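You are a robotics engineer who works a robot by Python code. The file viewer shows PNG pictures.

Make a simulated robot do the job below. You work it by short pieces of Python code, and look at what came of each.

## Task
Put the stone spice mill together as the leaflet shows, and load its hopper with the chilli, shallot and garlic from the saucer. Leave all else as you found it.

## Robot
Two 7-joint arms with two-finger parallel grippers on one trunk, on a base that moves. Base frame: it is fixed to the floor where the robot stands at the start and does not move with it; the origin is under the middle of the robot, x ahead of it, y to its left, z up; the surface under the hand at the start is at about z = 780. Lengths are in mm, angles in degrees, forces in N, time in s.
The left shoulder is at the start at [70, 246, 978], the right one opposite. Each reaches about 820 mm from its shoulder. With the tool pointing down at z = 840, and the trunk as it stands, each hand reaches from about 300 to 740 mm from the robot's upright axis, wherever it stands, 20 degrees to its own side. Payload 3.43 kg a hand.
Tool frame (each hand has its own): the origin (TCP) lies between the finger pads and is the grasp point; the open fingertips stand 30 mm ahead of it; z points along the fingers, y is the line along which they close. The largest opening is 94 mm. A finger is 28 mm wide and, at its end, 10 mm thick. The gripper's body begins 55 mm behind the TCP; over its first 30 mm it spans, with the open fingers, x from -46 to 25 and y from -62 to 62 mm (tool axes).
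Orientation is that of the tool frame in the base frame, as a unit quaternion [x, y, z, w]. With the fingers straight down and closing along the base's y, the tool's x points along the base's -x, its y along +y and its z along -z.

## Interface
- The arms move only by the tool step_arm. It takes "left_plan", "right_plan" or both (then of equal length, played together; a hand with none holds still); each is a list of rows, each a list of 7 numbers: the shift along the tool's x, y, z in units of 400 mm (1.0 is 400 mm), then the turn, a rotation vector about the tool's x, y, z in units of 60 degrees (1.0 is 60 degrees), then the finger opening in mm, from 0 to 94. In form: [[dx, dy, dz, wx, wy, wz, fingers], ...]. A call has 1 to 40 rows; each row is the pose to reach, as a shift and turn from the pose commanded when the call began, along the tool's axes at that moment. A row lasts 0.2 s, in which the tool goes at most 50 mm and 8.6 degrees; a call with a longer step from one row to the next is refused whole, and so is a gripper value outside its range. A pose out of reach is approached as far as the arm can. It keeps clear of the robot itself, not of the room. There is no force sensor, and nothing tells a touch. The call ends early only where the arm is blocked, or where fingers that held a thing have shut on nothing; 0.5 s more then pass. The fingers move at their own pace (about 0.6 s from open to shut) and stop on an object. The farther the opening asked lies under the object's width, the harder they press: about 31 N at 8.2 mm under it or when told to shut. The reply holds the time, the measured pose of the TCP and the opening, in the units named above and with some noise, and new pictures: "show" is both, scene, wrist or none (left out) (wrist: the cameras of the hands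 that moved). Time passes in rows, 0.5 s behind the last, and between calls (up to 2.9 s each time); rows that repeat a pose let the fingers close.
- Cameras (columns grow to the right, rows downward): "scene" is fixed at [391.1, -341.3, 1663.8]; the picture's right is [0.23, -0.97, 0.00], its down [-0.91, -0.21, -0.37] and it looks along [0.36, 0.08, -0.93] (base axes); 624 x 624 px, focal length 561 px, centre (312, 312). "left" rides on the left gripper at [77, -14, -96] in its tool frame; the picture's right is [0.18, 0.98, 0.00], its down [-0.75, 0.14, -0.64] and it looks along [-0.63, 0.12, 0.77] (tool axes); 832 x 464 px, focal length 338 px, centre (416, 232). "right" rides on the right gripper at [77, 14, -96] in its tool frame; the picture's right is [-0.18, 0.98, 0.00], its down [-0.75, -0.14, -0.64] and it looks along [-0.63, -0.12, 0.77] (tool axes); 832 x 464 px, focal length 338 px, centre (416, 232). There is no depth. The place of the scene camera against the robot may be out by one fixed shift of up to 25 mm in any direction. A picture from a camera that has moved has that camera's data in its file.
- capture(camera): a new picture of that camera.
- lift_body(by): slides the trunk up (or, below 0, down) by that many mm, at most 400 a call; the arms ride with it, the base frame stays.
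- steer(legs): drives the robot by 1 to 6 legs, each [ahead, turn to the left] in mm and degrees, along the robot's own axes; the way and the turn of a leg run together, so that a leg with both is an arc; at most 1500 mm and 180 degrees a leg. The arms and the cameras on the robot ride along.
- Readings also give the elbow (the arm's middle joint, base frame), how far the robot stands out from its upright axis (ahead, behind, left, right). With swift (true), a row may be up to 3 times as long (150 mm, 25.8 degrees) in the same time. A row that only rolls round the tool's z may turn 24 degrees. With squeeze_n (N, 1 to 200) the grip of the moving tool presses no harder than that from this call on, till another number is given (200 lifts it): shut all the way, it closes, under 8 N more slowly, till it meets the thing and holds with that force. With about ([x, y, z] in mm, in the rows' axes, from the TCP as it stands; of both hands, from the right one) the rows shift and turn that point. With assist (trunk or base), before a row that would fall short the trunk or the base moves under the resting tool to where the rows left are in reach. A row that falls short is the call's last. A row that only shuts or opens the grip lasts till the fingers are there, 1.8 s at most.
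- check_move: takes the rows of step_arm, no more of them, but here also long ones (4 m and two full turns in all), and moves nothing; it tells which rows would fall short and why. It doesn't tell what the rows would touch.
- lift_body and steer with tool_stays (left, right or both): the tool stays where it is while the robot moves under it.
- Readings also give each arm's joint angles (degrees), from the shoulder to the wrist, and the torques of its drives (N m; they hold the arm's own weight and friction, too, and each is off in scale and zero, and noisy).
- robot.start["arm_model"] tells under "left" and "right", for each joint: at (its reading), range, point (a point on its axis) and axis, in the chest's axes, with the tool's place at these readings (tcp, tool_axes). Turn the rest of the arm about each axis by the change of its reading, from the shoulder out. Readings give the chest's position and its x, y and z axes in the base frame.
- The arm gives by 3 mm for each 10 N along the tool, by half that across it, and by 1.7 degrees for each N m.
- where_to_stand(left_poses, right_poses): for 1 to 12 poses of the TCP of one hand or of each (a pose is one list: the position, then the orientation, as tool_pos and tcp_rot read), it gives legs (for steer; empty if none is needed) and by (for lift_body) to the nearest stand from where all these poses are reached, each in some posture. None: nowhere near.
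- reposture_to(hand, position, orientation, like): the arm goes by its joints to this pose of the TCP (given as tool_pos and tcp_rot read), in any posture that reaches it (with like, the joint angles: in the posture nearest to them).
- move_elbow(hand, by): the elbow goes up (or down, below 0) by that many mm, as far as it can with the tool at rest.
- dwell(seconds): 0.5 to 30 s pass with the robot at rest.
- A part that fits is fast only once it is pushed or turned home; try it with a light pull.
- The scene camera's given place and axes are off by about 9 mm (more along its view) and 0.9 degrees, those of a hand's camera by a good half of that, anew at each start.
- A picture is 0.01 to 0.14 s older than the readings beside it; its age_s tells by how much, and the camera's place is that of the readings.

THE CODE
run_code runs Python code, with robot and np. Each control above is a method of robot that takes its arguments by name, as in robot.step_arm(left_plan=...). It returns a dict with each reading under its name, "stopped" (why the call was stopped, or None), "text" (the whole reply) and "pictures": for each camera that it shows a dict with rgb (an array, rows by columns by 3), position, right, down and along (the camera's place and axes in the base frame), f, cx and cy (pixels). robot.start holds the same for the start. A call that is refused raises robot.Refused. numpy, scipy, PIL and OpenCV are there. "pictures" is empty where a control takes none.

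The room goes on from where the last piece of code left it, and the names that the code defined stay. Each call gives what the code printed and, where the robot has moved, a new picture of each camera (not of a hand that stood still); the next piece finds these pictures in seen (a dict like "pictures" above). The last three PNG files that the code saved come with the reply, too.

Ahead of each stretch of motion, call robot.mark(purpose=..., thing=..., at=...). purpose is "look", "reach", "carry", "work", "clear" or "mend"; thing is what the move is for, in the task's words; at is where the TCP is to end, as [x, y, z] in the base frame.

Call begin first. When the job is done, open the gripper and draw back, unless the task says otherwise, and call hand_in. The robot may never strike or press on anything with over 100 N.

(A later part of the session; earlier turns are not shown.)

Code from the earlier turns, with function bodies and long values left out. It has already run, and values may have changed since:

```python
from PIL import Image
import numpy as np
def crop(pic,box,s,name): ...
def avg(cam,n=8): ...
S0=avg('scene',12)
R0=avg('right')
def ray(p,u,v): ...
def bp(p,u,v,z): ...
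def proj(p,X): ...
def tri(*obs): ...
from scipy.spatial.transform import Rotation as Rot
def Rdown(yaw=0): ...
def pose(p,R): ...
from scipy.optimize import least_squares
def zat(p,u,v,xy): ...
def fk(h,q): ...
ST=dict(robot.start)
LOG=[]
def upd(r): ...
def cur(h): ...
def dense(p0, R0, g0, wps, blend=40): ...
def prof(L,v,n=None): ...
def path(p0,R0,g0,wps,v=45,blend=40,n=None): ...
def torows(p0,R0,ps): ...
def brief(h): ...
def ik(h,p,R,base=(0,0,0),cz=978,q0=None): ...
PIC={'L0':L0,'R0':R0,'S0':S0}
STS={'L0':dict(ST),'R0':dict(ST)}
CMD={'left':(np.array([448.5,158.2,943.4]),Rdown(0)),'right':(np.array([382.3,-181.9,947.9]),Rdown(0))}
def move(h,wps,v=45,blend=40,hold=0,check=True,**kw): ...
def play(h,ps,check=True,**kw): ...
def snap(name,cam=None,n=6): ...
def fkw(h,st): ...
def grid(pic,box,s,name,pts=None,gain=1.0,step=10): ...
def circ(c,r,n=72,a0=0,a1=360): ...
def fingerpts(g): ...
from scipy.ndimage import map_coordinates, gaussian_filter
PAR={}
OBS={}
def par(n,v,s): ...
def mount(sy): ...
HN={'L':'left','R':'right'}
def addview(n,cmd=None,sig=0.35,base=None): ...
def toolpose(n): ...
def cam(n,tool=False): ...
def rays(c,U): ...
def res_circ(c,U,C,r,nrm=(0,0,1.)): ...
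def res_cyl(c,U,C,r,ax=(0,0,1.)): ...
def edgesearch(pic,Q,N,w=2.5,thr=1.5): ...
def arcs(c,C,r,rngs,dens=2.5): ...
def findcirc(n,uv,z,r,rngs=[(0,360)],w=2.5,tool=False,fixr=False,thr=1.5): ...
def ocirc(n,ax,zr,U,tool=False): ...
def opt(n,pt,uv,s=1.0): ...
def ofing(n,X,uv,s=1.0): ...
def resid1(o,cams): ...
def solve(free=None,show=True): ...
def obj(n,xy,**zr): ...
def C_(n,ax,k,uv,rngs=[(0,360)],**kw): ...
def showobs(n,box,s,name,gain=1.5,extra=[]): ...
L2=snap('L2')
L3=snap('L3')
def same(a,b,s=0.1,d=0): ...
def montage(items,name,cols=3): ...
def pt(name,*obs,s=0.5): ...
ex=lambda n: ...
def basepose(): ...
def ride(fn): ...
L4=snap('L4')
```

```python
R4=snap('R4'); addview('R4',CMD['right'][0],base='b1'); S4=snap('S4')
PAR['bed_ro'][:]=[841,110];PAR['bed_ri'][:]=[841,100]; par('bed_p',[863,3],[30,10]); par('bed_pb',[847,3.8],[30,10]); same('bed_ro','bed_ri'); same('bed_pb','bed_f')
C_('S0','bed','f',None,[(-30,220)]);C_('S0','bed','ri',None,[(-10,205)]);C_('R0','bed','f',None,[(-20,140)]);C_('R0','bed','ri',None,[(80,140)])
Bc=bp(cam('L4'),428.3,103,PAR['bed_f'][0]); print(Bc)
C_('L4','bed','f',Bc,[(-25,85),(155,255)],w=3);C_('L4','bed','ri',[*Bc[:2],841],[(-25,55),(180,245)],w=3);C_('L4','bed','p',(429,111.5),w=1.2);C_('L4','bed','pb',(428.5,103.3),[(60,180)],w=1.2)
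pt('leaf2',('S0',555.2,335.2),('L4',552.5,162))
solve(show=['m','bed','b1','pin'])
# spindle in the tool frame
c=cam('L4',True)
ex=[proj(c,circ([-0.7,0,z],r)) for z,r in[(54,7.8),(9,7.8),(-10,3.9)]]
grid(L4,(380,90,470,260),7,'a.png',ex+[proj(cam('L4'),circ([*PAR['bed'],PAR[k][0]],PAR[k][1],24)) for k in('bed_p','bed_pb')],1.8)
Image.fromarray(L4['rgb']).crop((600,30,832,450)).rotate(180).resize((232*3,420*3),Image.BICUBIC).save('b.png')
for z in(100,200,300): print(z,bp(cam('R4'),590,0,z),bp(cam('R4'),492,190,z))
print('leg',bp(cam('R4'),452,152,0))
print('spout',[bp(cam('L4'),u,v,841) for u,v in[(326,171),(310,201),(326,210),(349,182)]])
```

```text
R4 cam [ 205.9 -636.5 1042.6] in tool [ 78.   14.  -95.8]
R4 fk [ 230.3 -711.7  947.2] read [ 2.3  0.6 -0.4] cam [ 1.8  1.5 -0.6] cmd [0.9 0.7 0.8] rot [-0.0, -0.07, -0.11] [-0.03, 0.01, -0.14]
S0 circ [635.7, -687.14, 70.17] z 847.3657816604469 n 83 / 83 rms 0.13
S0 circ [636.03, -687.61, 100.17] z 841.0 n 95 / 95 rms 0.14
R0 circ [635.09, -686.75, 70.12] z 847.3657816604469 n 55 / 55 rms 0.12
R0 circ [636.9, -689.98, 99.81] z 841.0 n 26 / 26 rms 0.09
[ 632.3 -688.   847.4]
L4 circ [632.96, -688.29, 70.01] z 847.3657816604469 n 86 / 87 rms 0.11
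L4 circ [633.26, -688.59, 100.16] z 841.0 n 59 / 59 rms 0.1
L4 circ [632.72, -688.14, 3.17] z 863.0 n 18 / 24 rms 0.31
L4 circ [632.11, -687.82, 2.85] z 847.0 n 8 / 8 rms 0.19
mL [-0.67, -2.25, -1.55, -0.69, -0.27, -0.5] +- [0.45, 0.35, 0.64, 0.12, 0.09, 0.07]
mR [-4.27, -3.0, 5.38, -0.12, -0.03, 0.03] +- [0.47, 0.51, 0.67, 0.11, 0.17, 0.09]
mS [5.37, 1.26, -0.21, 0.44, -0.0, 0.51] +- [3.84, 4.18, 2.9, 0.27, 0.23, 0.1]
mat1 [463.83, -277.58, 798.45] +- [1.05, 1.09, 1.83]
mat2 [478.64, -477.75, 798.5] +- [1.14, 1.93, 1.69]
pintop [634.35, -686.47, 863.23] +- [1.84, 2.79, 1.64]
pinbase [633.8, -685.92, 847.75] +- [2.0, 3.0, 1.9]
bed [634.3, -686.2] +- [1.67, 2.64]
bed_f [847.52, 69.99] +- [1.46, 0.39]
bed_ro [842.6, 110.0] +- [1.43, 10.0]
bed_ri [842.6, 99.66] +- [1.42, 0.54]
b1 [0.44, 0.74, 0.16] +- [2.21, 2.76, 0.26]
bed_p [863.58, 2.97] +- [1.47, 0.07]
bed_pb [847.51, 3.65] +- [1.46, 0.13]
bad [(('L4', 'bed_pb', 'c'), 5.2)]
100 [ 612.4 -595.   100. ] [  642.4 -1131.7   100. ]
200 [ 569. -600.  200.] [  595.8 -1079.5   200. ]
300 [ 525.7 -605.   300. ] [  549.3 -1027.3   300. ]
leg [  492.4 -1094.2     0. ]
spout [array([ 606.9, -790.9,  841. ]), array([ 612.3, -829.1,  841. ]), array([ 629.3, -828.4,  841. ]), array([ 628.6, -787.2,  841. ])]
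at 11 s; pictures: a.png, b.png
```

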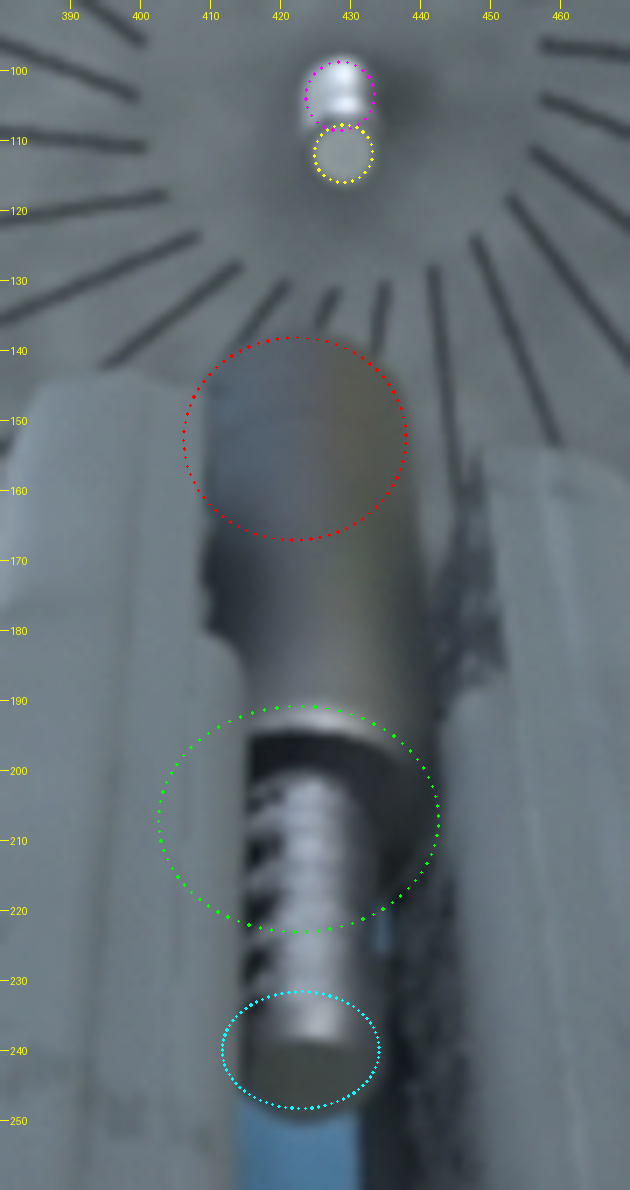

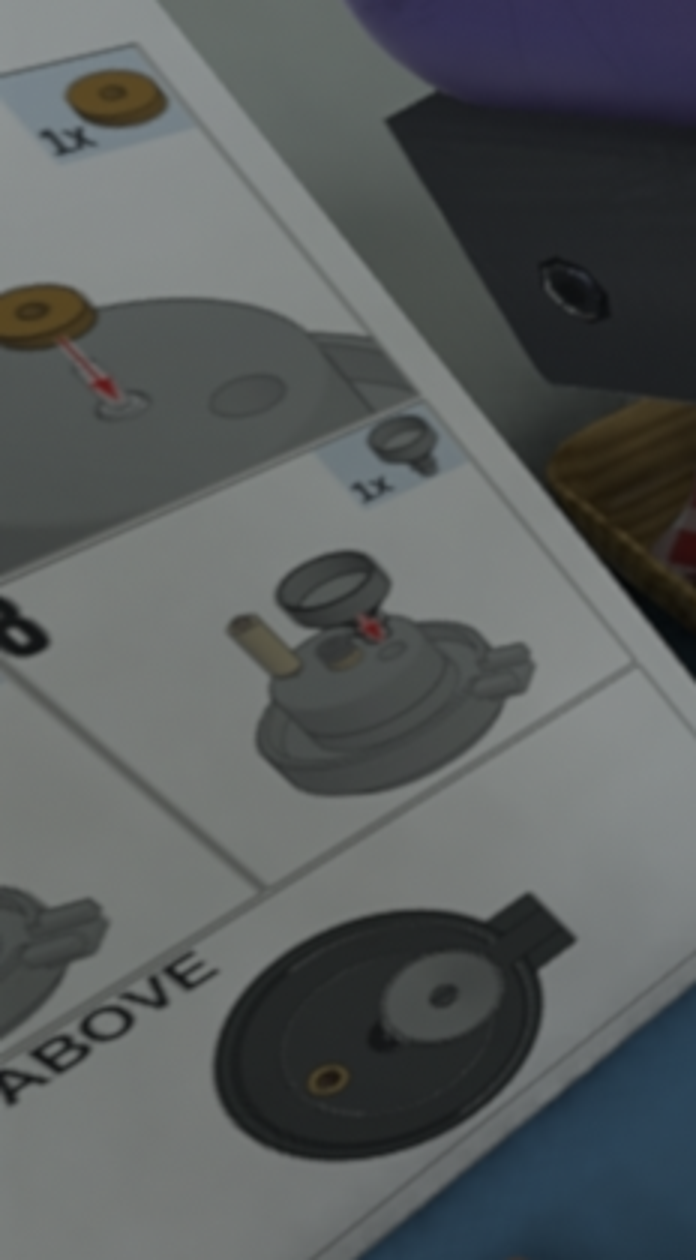

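```python
del OBS[('L4','bed_pb','c')]
def eul(R): return (R*Rdown().inv()).as_euler('xyz',degrees=True).round(2).tolist()
def tocmd(n,p,R):
    # command that brings the tool to world pose (p,R), from the offset seen at view n (the hand must still be at view n)
    a,Ra=toolpose(n); pc,Rc=CMD[HN[n[0]]]; return np.array(p)+(pc-a),Rc*Ra.inv()*R
print(toolpose('L4')[0],eul(toolpose('L4')[1]),eul(CMD['left'][1]),[eul(toolpose(k)[1]) for k in('L0','L1','L2','L3')])
SPT=np.array([-0.7,0.1,54.5]); Rg=Rdown(-60.2)
tgt=np.r_[PAR['bed'],PAR['bed_p'][0]+8]-Rg.apply(SPT); p,R=tocmd('L4',tgt,Rg); print(p,eul(R))
robot.mark(purpose='carry',thing='spindle',at=p.round(1).tolist())
r=move('left',[(p+[0,0,25],R,0),(p,R,0)],v=35)
L5=snap('L5'); addview('L5',CMD['left'][0],base='b1')
C_('L5','bed','f',None,[(-10,240)]);C_('L5','bed','ri',None,[(-20,245)])
solve(show=['mL','bed','vL5'])
c=cam('L5',True); a,Ra=toolpose('L5'); print('tip',(a+Ra.apply(SPT)).round(2).tolist(),eul(Ra))
grid(L5,(360,90,490,260),7,'a.png',[proj(c,circ([-0.7,0.1,54.5],7.8))]+[proj(cam('L5'),circ([*PAR['bed'],PAR[k][0]],PAR[k][1],24)) for k in('bed_p','bed_pb')],1.8)
```

```text
[ 620.9 -679.4 1004.8] [0.15, -0.01, -60.09] [0.0, 0.0, -60.16] [[-0.0, -0.05, -0.0], [-0.0, 0.01, -0.08], [0.2, -0.15, -0.13], [0.23, -0.14, -0.16]]
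[ 632.8 -687.7  926.3] [-0.15, 0.01, -60.27]
left t 12.6 [ 631.9 -685.7  925. ] tilt/yaw [  0.2  -0.1 -60.4] gap 15.1 q [144.9, 11.8, 24.7, 80.6, -0.1, -84.9, 47.5] tq [24.01, -0.62, 2.27, -7.06, -0.23, 0.14, -0.1] base [195.3, -286.8, -60.2] chest z 977.8
rows 4 err [-0.9  2.  -1.3]
L5 cam [ 580.5 -626.7 1021.9] in tool [ 76.5 -15.1 -97.1]
L5 fk [ 631.6 -686.2  926.3] read [ 0.3  0.5 -1.3] cam [-0.4 -0.5 -0.1] cmd [ 1.3 -1.4  0.1] rot [0.03, -0.0, -0.06] [0.1, -0.0, 0.1]
L5 circ [634.28, -685.99, 69.87] z 847.5215597066777 n 81 / 81 rms 0.16
L5 circ [634.23, -685.91, 99.51] z 842.6016220150533 n 67 / 67 rms 0.14
mL [-0.58, -2.35, -1.53, -0.73, -0.24, -0.49] +- [0.42, 0.32, 0.63, 0.1, 0.08, 0.06]
bed [634.72, -686.87] +- [1.5, 2.25]
bed_f [847.13, 70.09] +- [1.09, 0.31]
bed_ro [842.21, 110.0] +- [1.07, 10.0]
bed_ri [842.21, 99.82] +- [1.07, 0.43]
bed_p [863.11, 2.97] +- [1.14, 0.07]
bed_pb [847.13, 3.8] +- [1.09, 10.0]
vL5 [0.03, -0.07, 0.09, -0.01, -0.0, -0.0] +- [0.27, 0.27, 0.29, 0.05, 0.05, 0.05]
bad []
tip [634.59, -686.07, 871.75] [0.22, -0.13, -60.12]
at 13 s; pictures: scene, left, a.png
```

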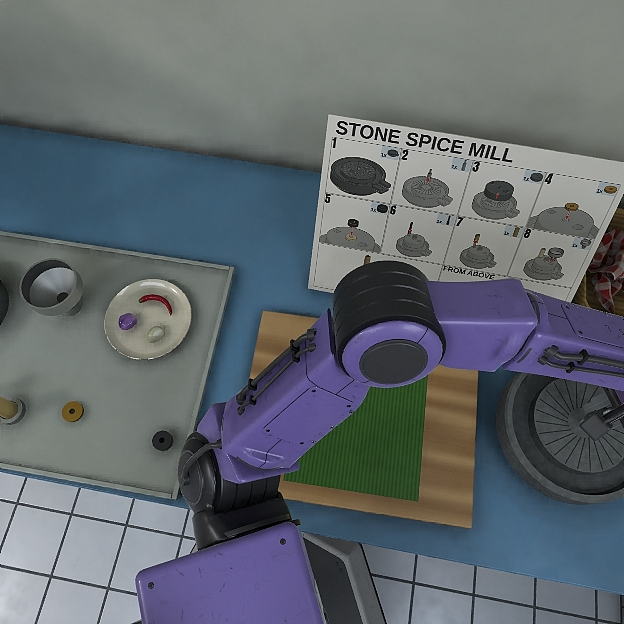

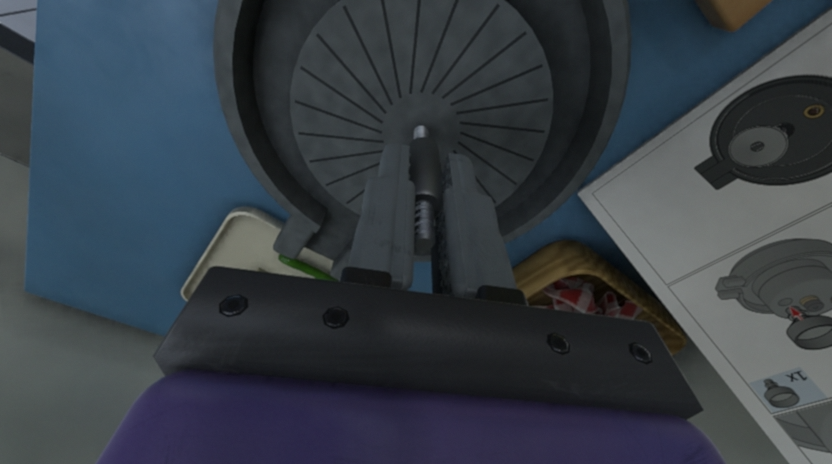

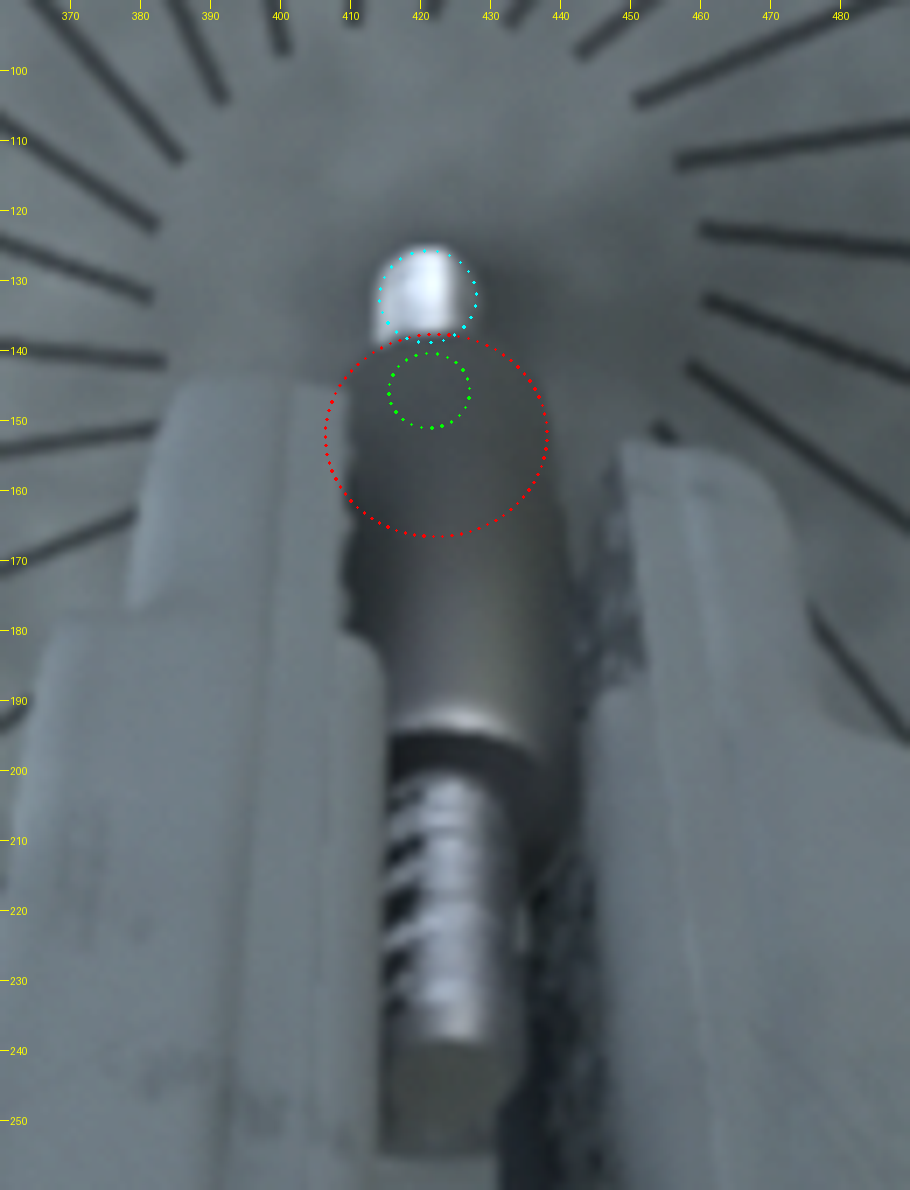

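```python
def force(h,st0,st1=None):
    st1=st1 or ST; q=np.array(st1[h+'_joint angles']); a,R,_=fk(h,q); J=np.zeros((6,7))
    for i in range(7):
        d=q.copy(); d[i]+=.01; b,Rb,_=fk(h,d); J[:3,i]=(b-a)/1000/np.radians(.01); J[3:,i]=(Rb*R.inv()).as_rotvec()/np.radians(.01)
    dt=np.array(st1[h+'_joint torques'])-st0[h+'_joint torques']; w=1/np.array([.6,.6,.3,.3,.12,.12,.1])
    A=np.r_[J.T*w[:,None],np.diag([0,0,0,1,1,1])/0.4]; x=np.linalg.lstsq(A,np.r_[-dt*w,np.zeros(6)],rcond=None)[0]; C=np.array(st1['chest axes']).T
    return (C@x[:3]).round(1),(C@x[3:]).round(2).tolist()
p0,R=CMD['left']; p=p0+[0.13,-0.8,0]
robot.mark(purpose='work',thing='spindle',at=(p+[0,0,-24.6]).round(1).tolist())
r=play('left',[(p+[0,0,-d],R,0) for d in (2,5,8,12,16,20)])
def bedcheck(n,rng=[(-10,240)]):
    c=cam(n); z,rr=PAR['bed_f']; U=findcirc(n,np.r_[PAR['bed'],z],z,rr,rng,w=4)
    s=least_squares(lambda x:res_circ(c,U,x,rr),np.r_[PAR['bed'],z],loss='soft_l1',f_scale=.3); return s.x
L6=snap('L6'); addview('L6',None,base='b1'); print('force',force('left',STS['L5']))
a,Ra=toolpose('L6'); print('tip-bed',a+Ra.apply(SPT)-bedcheck('L6'))
grid(L6,(360,90,490,260),5,'a.png',[proj(cam('L6',True),circ(SPT,7.8))],1.8)
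```

```text
left t 14.3 [ 631.3 -687.8  906.4] tilt/yaw [  0.1  -0.2 -60.4] gap 15.1 q [143.5, 11.7, 24.2, 81.8, -1.6, -81.6, 46.5] tq [24.58, -1.08, 2.06, -6.94, -0.37, 0.16, -0.09] base [195.3, -286.8, -60.2] chest z 977.8
rows 6 err [-1.7  0.7  0.1]
L6 cam [ 581.1 -627.4 1004. ] in tool [ 77.  -13.6 -97.9]
L6 fk [ 631.4 -687.2  906.9] read [-0.1 -0.6 -0.5] cam [ 0.2 -0.4  1.4] cmd None rot [-0.05, -0.1, -0.06] [0.01, -0.07, 0.08]
force (array([ 0.1, -0.6,  0.1]), [0.13, 0.19, -0.02])
L6 circ [633.84, -686.44, 69.9] z 847.1273358865355 n 84 / 84 rms 0.17
tip-bed [-0.1 -0.1  5.9]
at 14 s; pictures: scene, left, a.png
```

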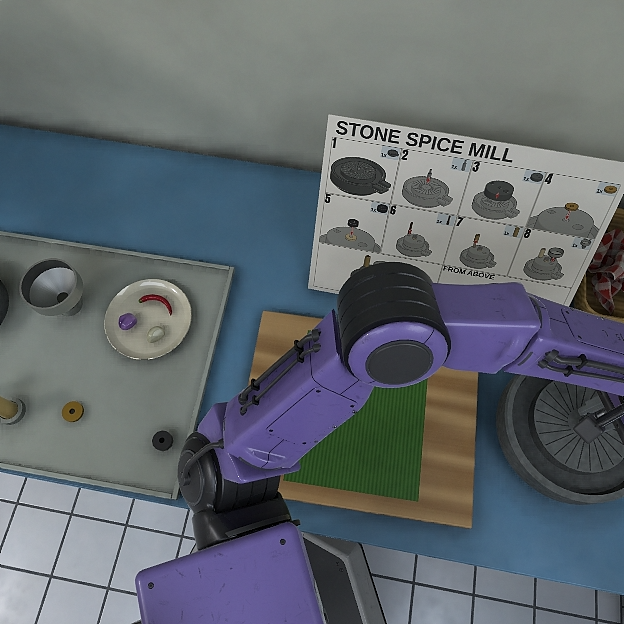

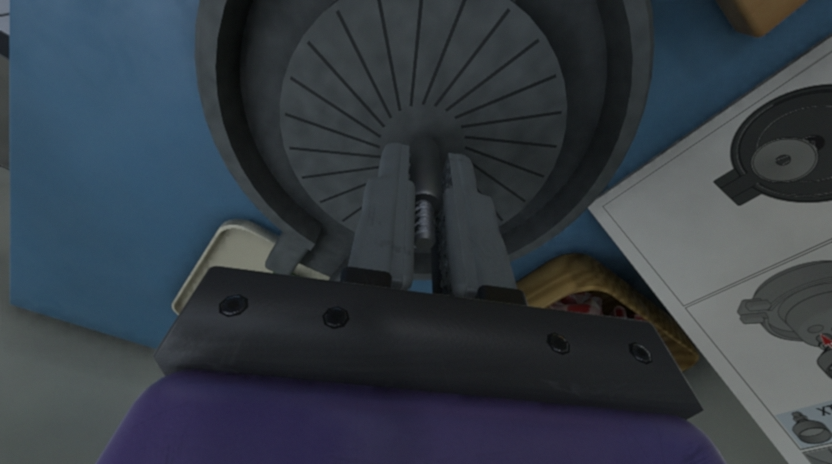

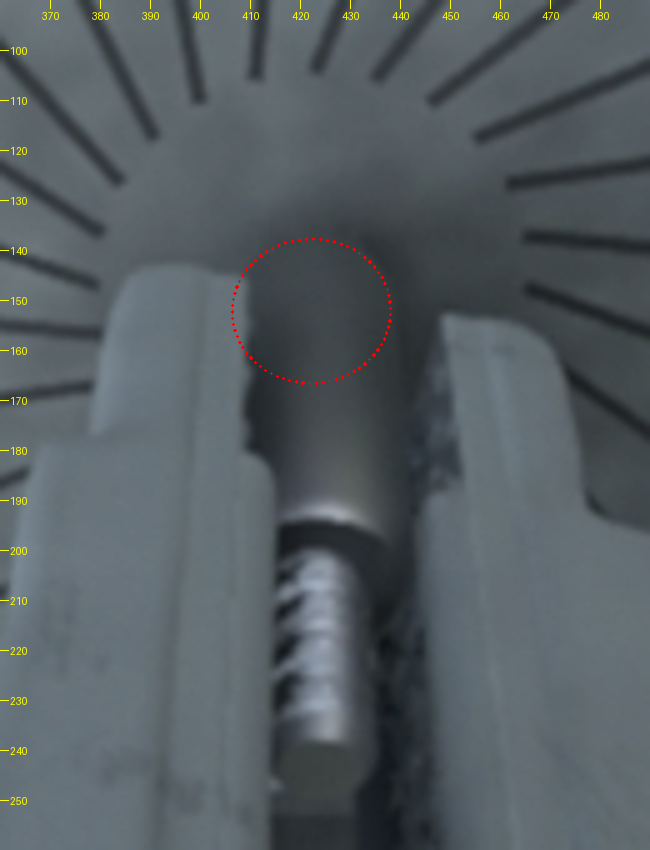

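```python
p,R=CMD['left']; pS=p.copy()
robot.mark(purpose='work',thing='spindle',at=(p+[0,0,-6]).round(1).tolist())
r=play('left',[(p+[0,0,-d],R,0) for d in (4,8,11,13.5)])
L7=snap('L7'); addview('L7',None,base='b1'); print('force',force('left',STS['L6']))
a,Ra=toolpose('L7'); print('tip-bed',a+Ra.apply(SPT)-bedcheck('L7'))
grid(L7,(360,90,490,260),5,'a.png',[proj(cam('L7',True),circ(SPT,7.8))],1.8)
```

```text
left t 15.5 [ 632.4 -687.8  904.8] tilt/yaw [  0.1  -0.7 -60.4] gap 15.1 q [142.9, 12.5, 25.1, 82.1, -3.6, -80.8, 47.1] tq [7.98, -3.29, 0.44, 1.12, 0.66, 0.2, -0.13] base [195.3, -286.8, -60.2] chest z 977.1
rows 4 err [-0.6  0.7 12. ]
L7 cam [ 581.4 -625.5  999.3] in tool [ 78.2 -13.3 -95.5]
L7 fk [ 632.5 -686.8  904.1] read [-0.1 -1.   0.7] cam [-0.1  0.3  0.2] cmd None rot [0.06, 0.06, -0.06] [0.02, -0.0, 0.1]
force (array([ 3.4,  5.1, 27.9]), [-0.95, -0.42, 0.08])
L7 circ [634.83, -685.86, 69.57] z 847.1273358865355 n 84 / 84 rms 0.16
tip-bed [-0.1 -0.3  3.8]
at 16 s; pictures: scene, a.png
```

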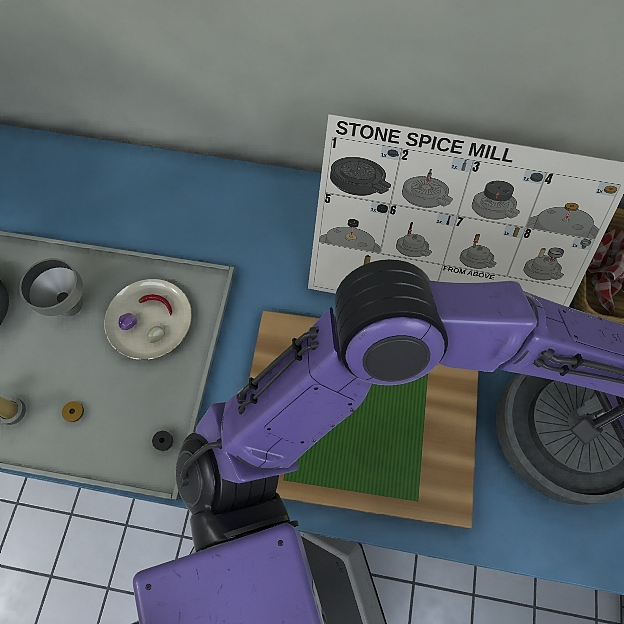

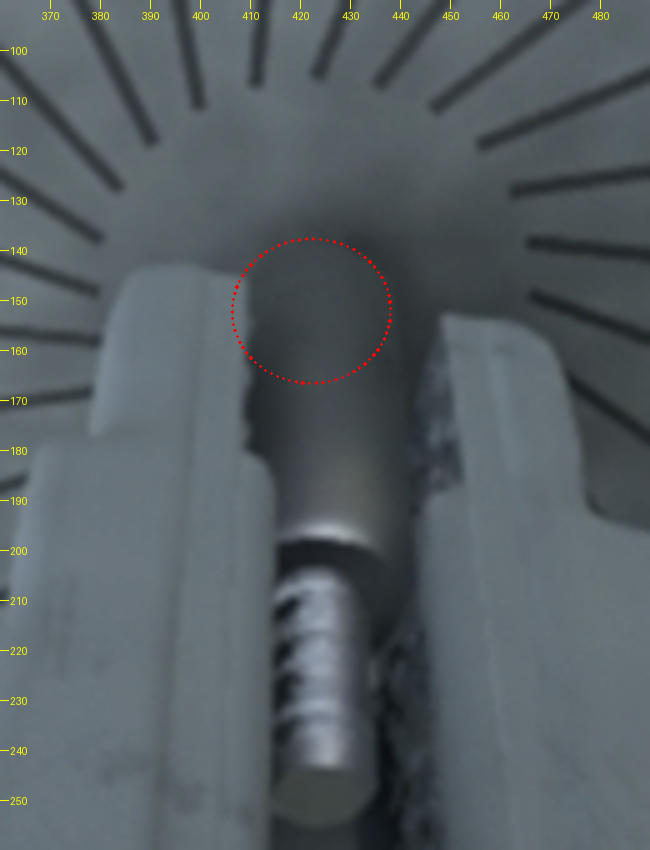

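```python
def stretch(p,lo,hi):
    q=dict(p); q['rgb']=np.clip((p['rgbf']-lo)/(hi-lo)*255,0,255).astype(np.uint8); return q
L7b=avg('left',30)
ims=[grid(stretch(p,35,85),(390,115,460,265),7,None,[proj(cam('L7',True),circ(SPT,7.8,16))]) for p in (L5,L6,L7b)]
def hcat(ims,name):
    M=Image.new('RGB',(sum(i.width for i in ims),max(i.height for i in ims))); x=0
    for i in ims: M.paste(i,(x,0)); x+=i.width
    M.save(name)
hcat(ims,'a.png')
S7=snap('S7'); grid(S7,(550,380,624,460),12,'b.png',gain=1.8)
```

```text
at 16 s; pictures: a.png, b.png
```

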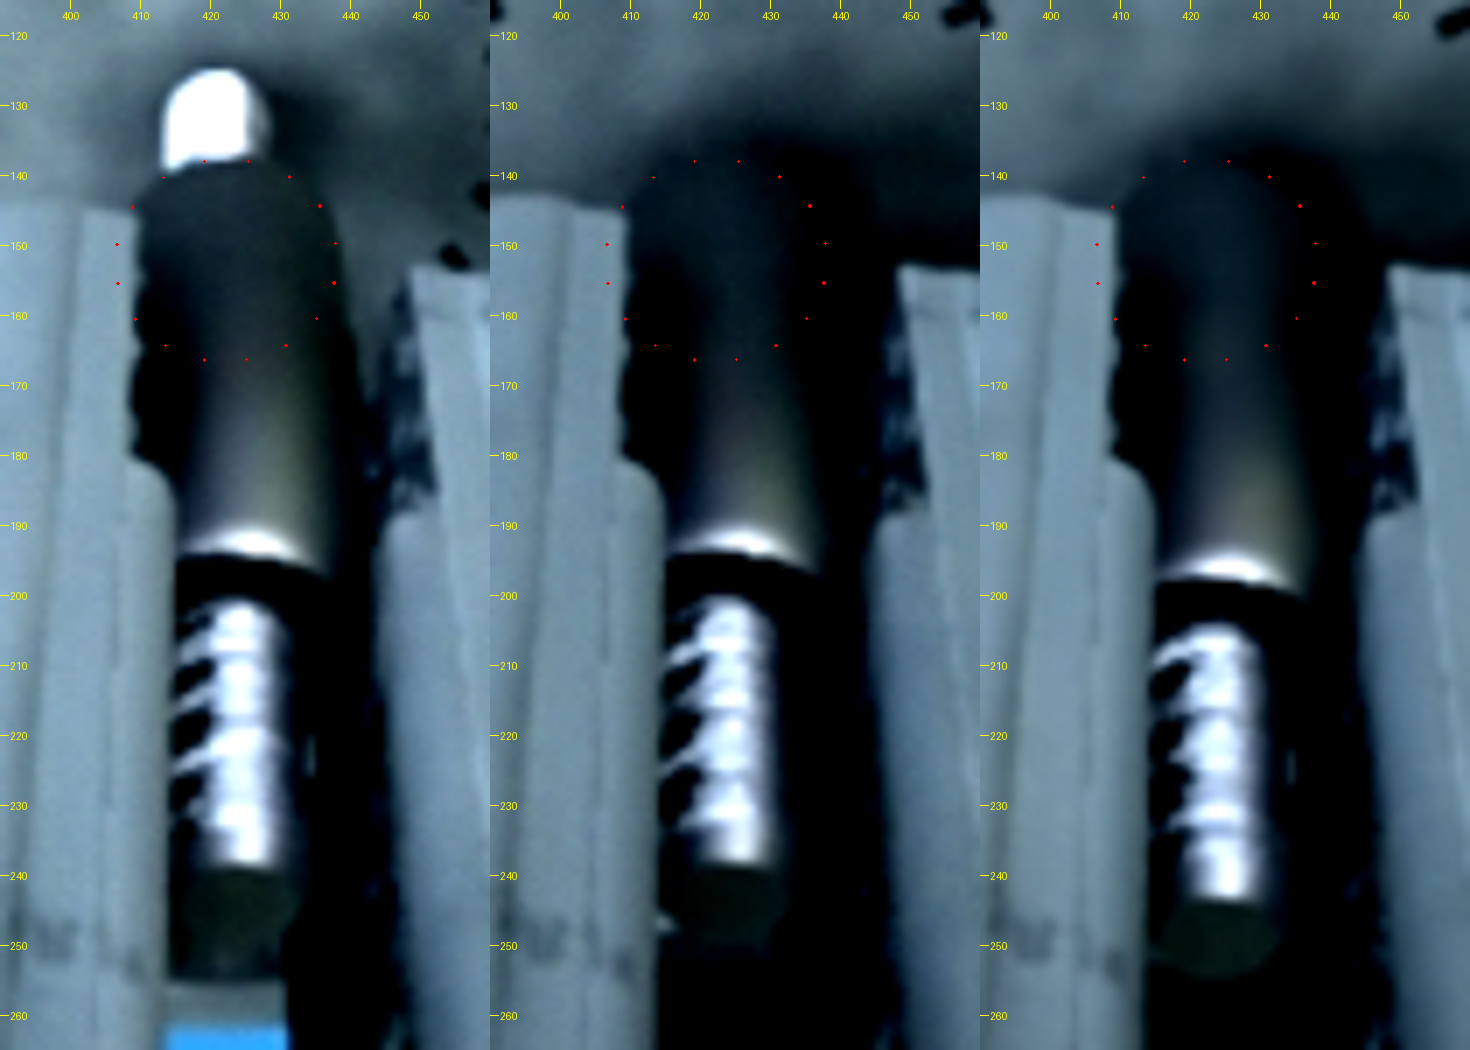

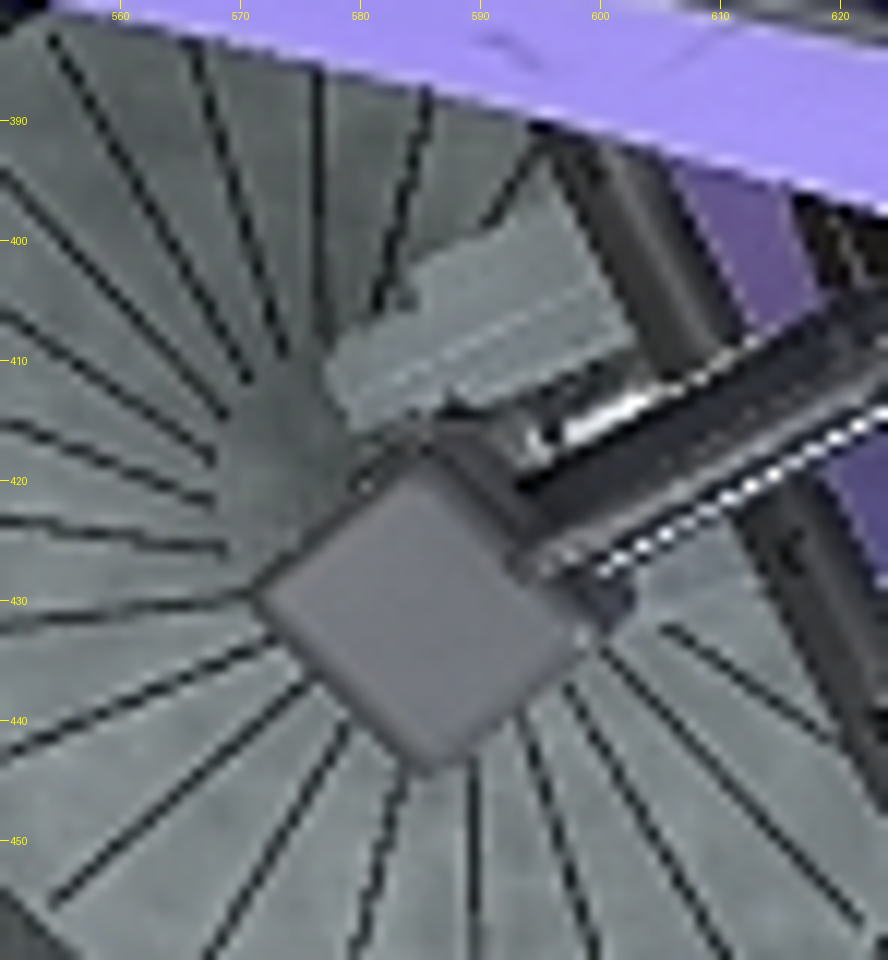

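```python
p,R=CMD['left']
r=play('left',[(p+[0,0,-d],R,0) for d in (3,6)])
L8=snap('L8',n=12); addview('L8',None,base='b1'); print('force',force('left',STS['L6']))
a,Ra=toolpose('L8'); print('tip-bed',a+Ra.apply(SPT)-bedcheck('L8'))
hcat([grid(stretch(p,35,85),(390,115,460,275),6,None,[proj(cam('L7',True),circ(SPT,7.8,16))]) for p in (L6,L7b,L8)],'a.png')
```

```text
left t 16.2 [ 632.3 -687.7  904.4] tilt/yaw [  0.1  -1.1 -60.3] gap 15.2 q [142.9, 12.5, 25.0, 82.2, -3.8, -80.3, 46.9] tq [-0.87, -4.09, -0.19, 5.3, 0.83, 0.37, -0.1] base [195.3, -286.8, -60.2] chest z 977.5
rows 2 err [-0.7  0.8 17.6]
L8 cam [ 580.3 -625.1  998.5] in tool [ 78.3 -13.9 -95.7]
L8 fk [ 631.5 -685.6  904.5] read [ 0.8 -2.1 -0.1] cam [ 0.2 -0.9 -0.4] cmd None rot [0.01, -0.0, 0.09] [-0.02, 0.02, 0.09]
force (array([ 5.2,  8.9, 43.3]), [-1.34, -0.29, 0.11])
L8 circ [634.29, -685.45, 69.78] z 847.1273358865355 n 84 / 84 rms 0.17
tip-bed [ 0.  -0.4  3.5]
at 16 s; pictures: scene, a.png
```

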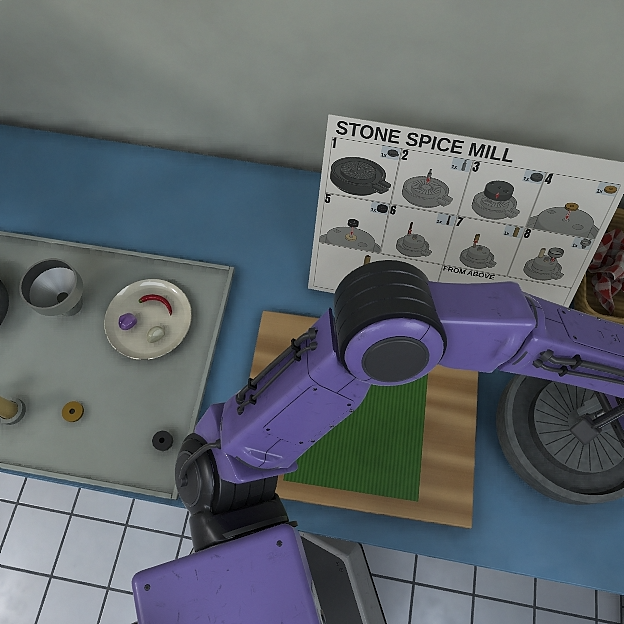

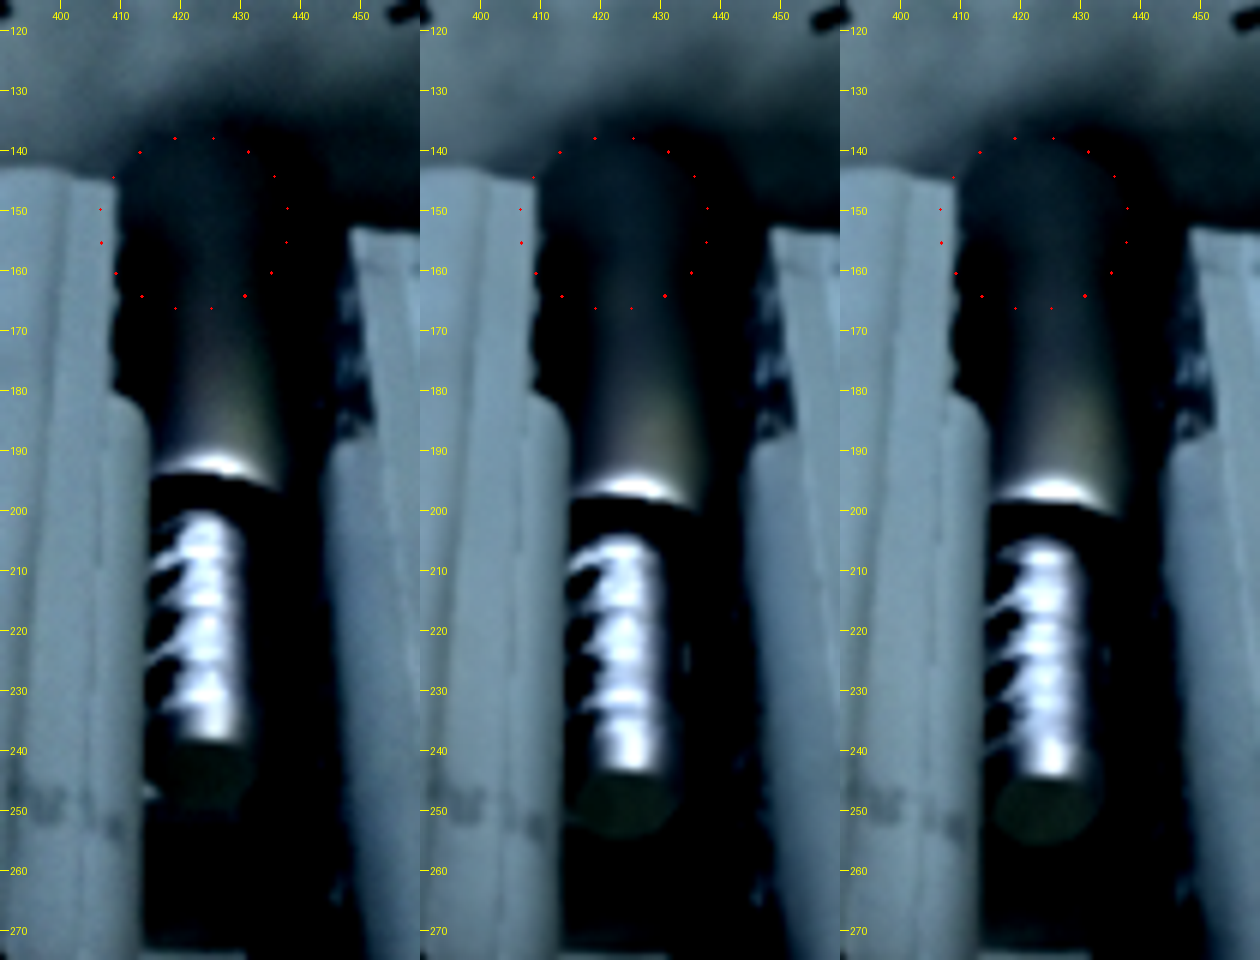

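```python
p,R=CMD['left']
r=play('left',[(p+[0,0,d],R,0) for d in (10,18,21.5)])
L9=snap('L9',n=12); addview('L9',None,base='b1'); print('force',force('left',STS['L6']))
a,Ra=toolpose('L9'); print('tip-bed',a+Ra.apply(SPT)-bedcheck('L9'))
hcat([grid(stretch(p,35,85),(390,115,460,275),6,None,[proj(cam('L7',True),circ(SPT,7.8,16))]) for p in (L6,L8,L9)],'a.png')
```

```text
left t 17.4 [ 633.5 -687.7  908.1] tilt/yaw [  0.2  -0.  -60.3] gap 15.0 q [143.3, 12.2, 24.9, 81.6, -2.3, -82.1, 47.3] tq [24.48, -0.66, 2.42, -7.2, -0.16, 0.02, -0.12] base [195.3, -286.8, -60.2] chest z 976.5
rows 3 err [ 0.5  0.8 -0.2]
L9 cam [ 581.9 -628.9 1003.1] in tool [ 76.6 -15.4 -95.1]
L9 fk [ 632.2 -689.3  906.6] read [1.3 1.6 1.5] cam [0.3 0.6 0.6] cmd None rot [0.12, -0.0, -0.09] [0.05, -0.03, 0.04]
force (array([ 0.1, -0.1, -1.3]), [-0.17, -0.22, 0.04])
L9 circ [634.33, -686.51, 69.57] z 847.1273358865355 n 83 / 83 rms 0.16
tip-bed [ 0.1 -1.2  6.5]
at 17 s; pictures: scene, right, a.png
```

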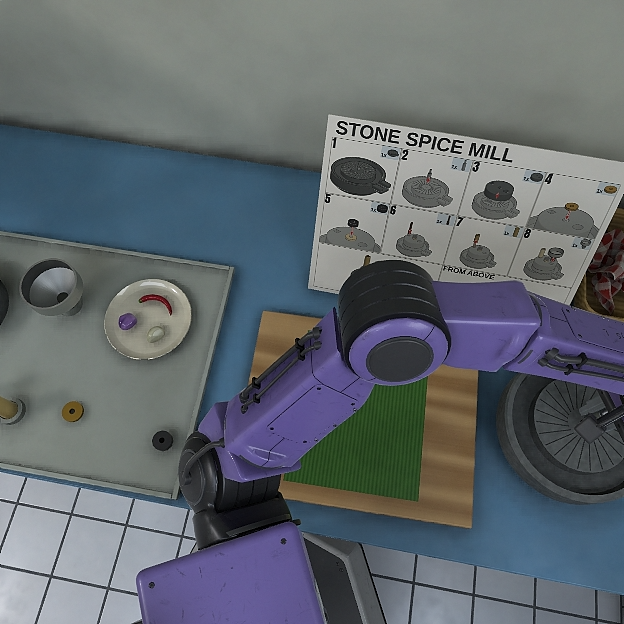

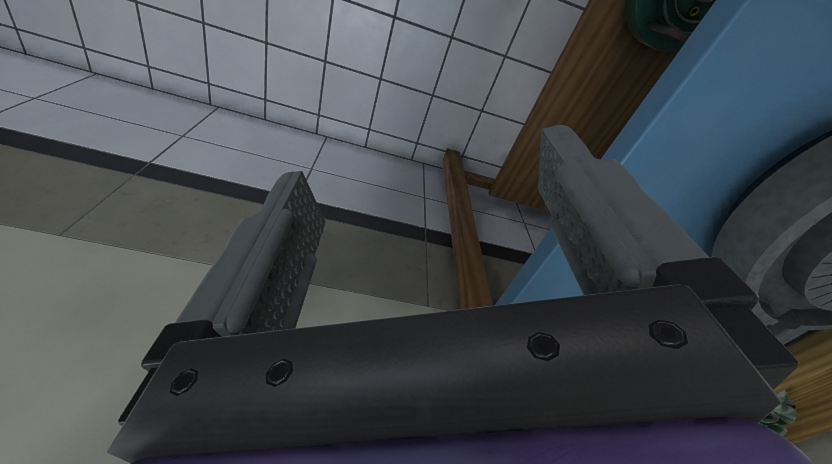

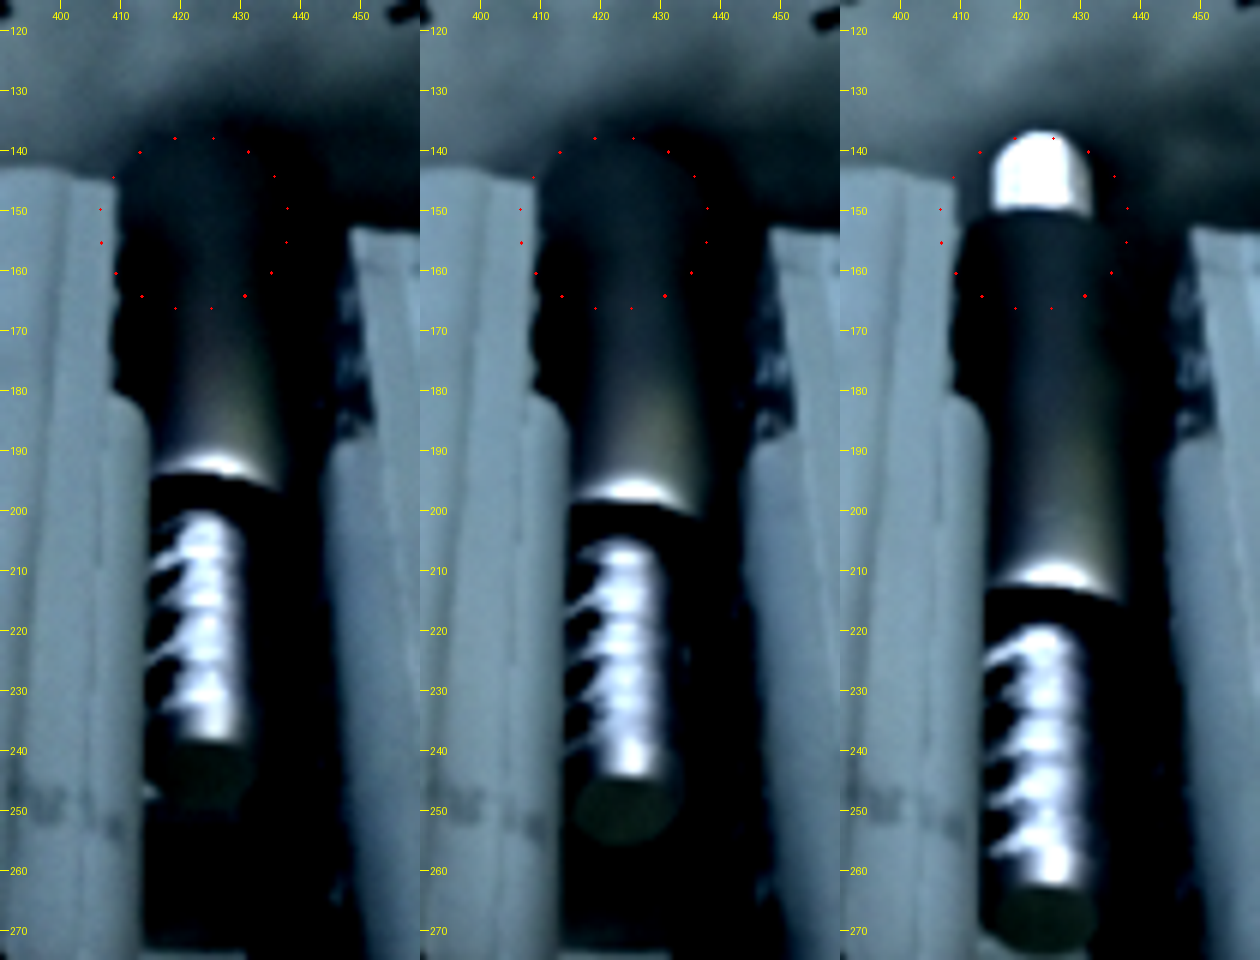

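```python
L9b=avg('left',20)
def vprof(p,u,v0,v1):
    vs=np.arange(v0,v1,.1); g=np.mean([map_coordinates(p['rgbf'].mean(2),[vs-.5,0*vs+u+o-.5],order=1) for o in(-2,-1,0,1,2)],0); d=gaussian_filter(g,5,order=1)*10
    from scipy.signal import find_peaks
    i,_=find_peaks(np.abs(d),height=1.2,distance=15); return [(round(float(vs[k]),1),round(float(d[k]),1)) for k in i]
for n,p in [('L2',L2),('L3',L3),('L4',L4),('L5',L5),('L6',L6),('L7',L7b),('L8',L8),('L9',L9b)]:
    print(n,vprof(p,423,120,160),[x for x in vprof(p,424,190,280) if abs(x[1])>3.5])
c=cam('L9',True)
def spv(x,dz,t=0):
    return [round(float(proj(c,[x+r+np.tan(np.radians(t))*(z-55),0,z+dz])[1]),1) for z,r in[(55,7.8),(9,6.5),(-12,3),(-12,-3)]]
for a in[(-.7,0,0),(-.7,-2.6,0),(-.7,0,2),(-.7,-12,0),(-1.7,-10.5,0)]: print(a,spv(*a))
a,Ra=toolpose('L9'); B=bedcheck('L9'); print('bed in tool',Ra.inv().apply(B-a))
grid(L9b,(370,110,480,290),6,'a.png',[proj(c,circ([-.7,.1,43],7.8,24)),proj(cam('L9'),circ(B,3.9,24)),proj(cam('L9'),circ(B+[0,0,16],3,24))],2)
for k in LOG[-5:]: print(k['time'],k['stopped'],k['text'][:60].replace('\n',' | '),[x for x in k if x not in robot.start])
```

```text
L2 [(120.8, -5.6), (126.0, 2.3), (131.6, 3.6), (134.9, -1.5), (140.4, -1.9), (144.7, -17.0), (147.8, 2.0), (153.7, 3.4)] [(194.1, -16.3), (200.7, 16.8), (209.1, 4.2), (215.1, 4.3), (220.9, -5.7), (223.2, 5.7), (233.1, -14.6), (250.5, 15.4)]
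L3 [(137.1, -17.2)] [(191.1, 3.9), (194.1, -17.3), (200.0, 21.3), (205.7, 5.6), (207.9, -5.4), (219.3, 5.3), (221.8, -4.0), (233.1, -8.9), (251.1, 17.5), (256.0, -12.0)]
L4 [(121.1, 1.3), (130.0, -1.9), (136.6, -1.7)] [(191.1, 10.0), (194.2, -28.9), (201.0, 19.0), (209.8, 3.9), (212.6, -4.4), (238.3, -20.0), (250.6, 10.9)]
L5 [(122.5, -2.7), (125.9, 27.1), (132.9, -3.9), (137.2, -27.4)] [(191.1, 10.6), (194.2, -27.4), (201.2, 19.1), (206.1, 4.5), (208.0, -9.3), (210.0, 7.2), (216.9, -5.7), (219.2, 6.8), (222.8, -4.5), (230.0, 5.8), (233.0, -6.6), (238.3, -17.3), (255.8, 5.0), (261.8, 3.7)]
L6 [(125.1, -1.4), (131.6, -1.5), (134.9, -1.2)] [(191.0, 10.7), (193.8, -25.5), (200.2, 16.3), (206.0, 6.3), (208.0, -7.6), (213.8, 5.5), (215.9, -9.2), (218.0, 5.6), (225.0, -6.9), (227.3, 4.3), (229.7, 4.6), (232.1, -7.7), (238.1, -16.0), (253.0, -3.9), (273.9, 7.3)]
L7 [(129.3, -1.3), (132.1, -1.7)] [(194.8, 13.6), (197.7, -32.0), (204.0, 17.3), (208.1, -5.7), (215.9, -8.5), (218.2, 5.7), (225.1, -5.8), (229.9, 7.6), (232.2, -9.2), (235.0, 6.1), (243.2, -17.8), (255.2, -4.2), (274.2, 7.2)]
L8 [(131.5, -1.6), (134.1, -1.7)] [(195.5, 12.4), (198.5, -31.4), (204.5, 14.4), (206.7, 13.5), (209.1, -6.3), (212.6, 4.2), (216.9, -7.4), (218.9, 6.0), (224.0, -6.4), (226.2, 4.0), (233.1, -3.9), (244.2, -18.1), (256.1, -4.9), (273.9, 8.0)]
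L9 [(134.3, -1.8), (137.7, 31.6), (141.4, -4.4), (145.9, 3.1), (149.1, -30.7)] [(209.6, 12.8), (212.6, -33.4), (219.3, 20.4), (223.1, -6.6), (232.8, -6.3), (235.1, 5.4), (240.1, -9.0), (243.1, 5.9), (247.9, -5.8), (252.9, 4.9), (262.2, -18.7), (274.8, 6.8), (278.6, 3.6)]
(-0.7, 0, 0) [137.6, 194.1, 237.7, 250.3]
(-0.7, -2.6, 0) [140.0, 198.0, 242.9, 255.6]
(-0.7, 0, 2) [137.6, 197.5, 242.7, 255.0]
(-0.7, -12, 0) [149.2, 213.4, 263.3, 276.1]
(-1.7, -10.5, 0) [149.7, 213.0, 262.1, 274.7]
L9 circ [634.33, -686.51, 69.57] z 847.1273358865355 n 83 / 83 rms 0.16
bed in tool [ 0.4  0.6 61. ]
12.6 None time: 12.6 | left_tool_pos: [631.9, -685.7, 925.0] | left_tcp_ro ["left joints allow a turn about the tool's z of"]
14.3 None time: 14.3 | left_tool_pos: [631.3, -687.8, 906.4] | left_tcp_ro ["left joints allow a turn about the tool's z of"]
15.5 None time: 15.5 | left_tool_pos: [632.4, -687.8, 904.8] | left_tcp_ro ["left joints allow a turn about the tool's z of"]
16.2 None time: 16.2 | left_tool_pos: [632.3, -687.7, 904.4] | left_tcp_ro ["left joints allow a turn about the tool's z of"]
17.4 None time: 17.4 | left_tool_pos: [633.5, -687.7, 908.1] | left_tcp_ro ["left joints allow a turn about the tool's z of"]
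at 17 s; pictures: a.png
```

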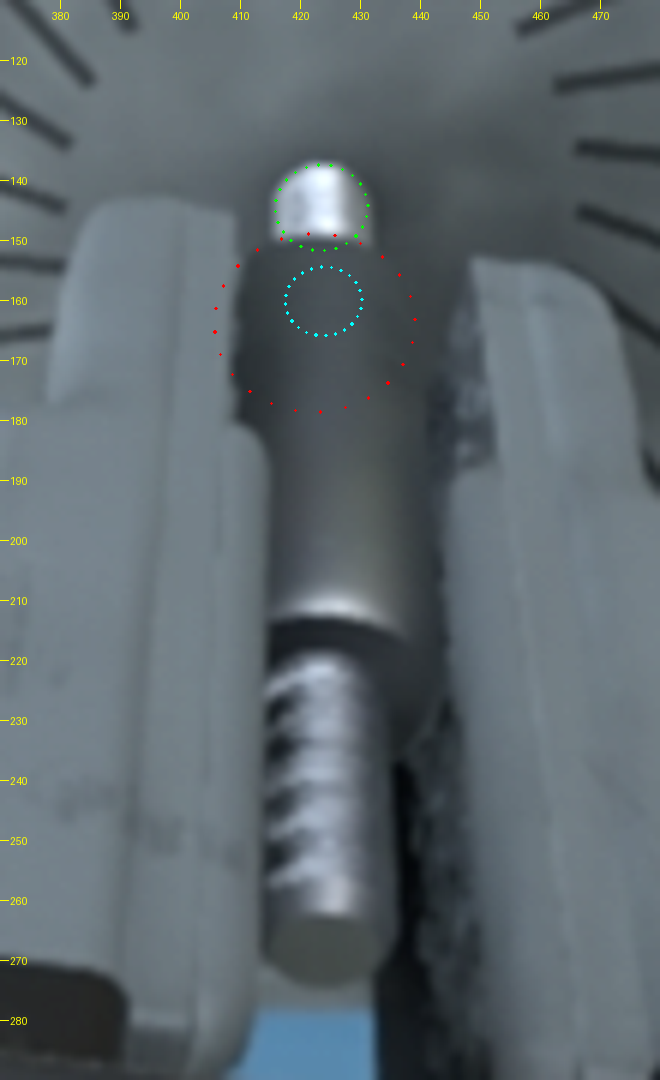

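```python
def fitz(n,ax,r,z0,rngs,w=2.5):
    c=cam(n); z=z0
    for it in range(3):
        U=edgesearch(c,*arcs(c,[*PAR[ax],z],r,rngs),w if it==0 else 1.2,.8)
        s=least_squares(lambda x:res_circ(c,U,np.array([*PAR[ax],x[0]]),r),[z],loss='soft_l1',f_scale=.3); z=s.x[0]
    print(n,ax,'z',round(z,2),len(U),'rms',round(float(np.sqrt(np.mean(s.fun**2))),2)); return U
Us=[fitz('L2','sph',16,784,[(160,220)]),fitz('L2','pgh',18.84,784,[(90,170)]),fitz('L2','slh',21,784,[(70,140)])]
fitz('L1','sph',16,784,[(160,220)]);fitz('L1','pgh',18.84,784,[(90,170)]);fitz('L1','slh',21,784,[(70,160)]);fitz('L0','sph',16,784,[(200,290)]);fitz('L0','pgh',18.84,784,[(190,270)])
print(toolpose('L2')[0].round(2).tolist(), 'holder in tool',toolpose('L2')[1].inv().apply(np.r_[PAR['sph'],784]-toolpose('L2')[0]).round(2).tolist())
hcat([grid(stretch(p,38,58),(400,125,450,160),10,None) for p in (L6,L7b,L8)],'a.png')
grid(L2,(0,50,470,200),3.3,'b.png',Us,1.6)
```

```text
L2 sph z 785.05 12 rms 0.33
L2 pgh z 785.16 22 rms 0.11
L2 slh z 785.13 25 rms 0.1
L1 sph z 785.06 9 rms 0.35
L1 pgh z 784.86 16 rms 0.5
L1 slh z 785.1 22 rms 0.18
L0 sph z 785.32 12 rms 0.06
L0 pgh z 785.32 12 rms 0.05
[463.63, 343.45, 839.78] holder in tool [-0.48, -0.21, 55.78]
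at 17 s; pictures: a.png, b.png
```

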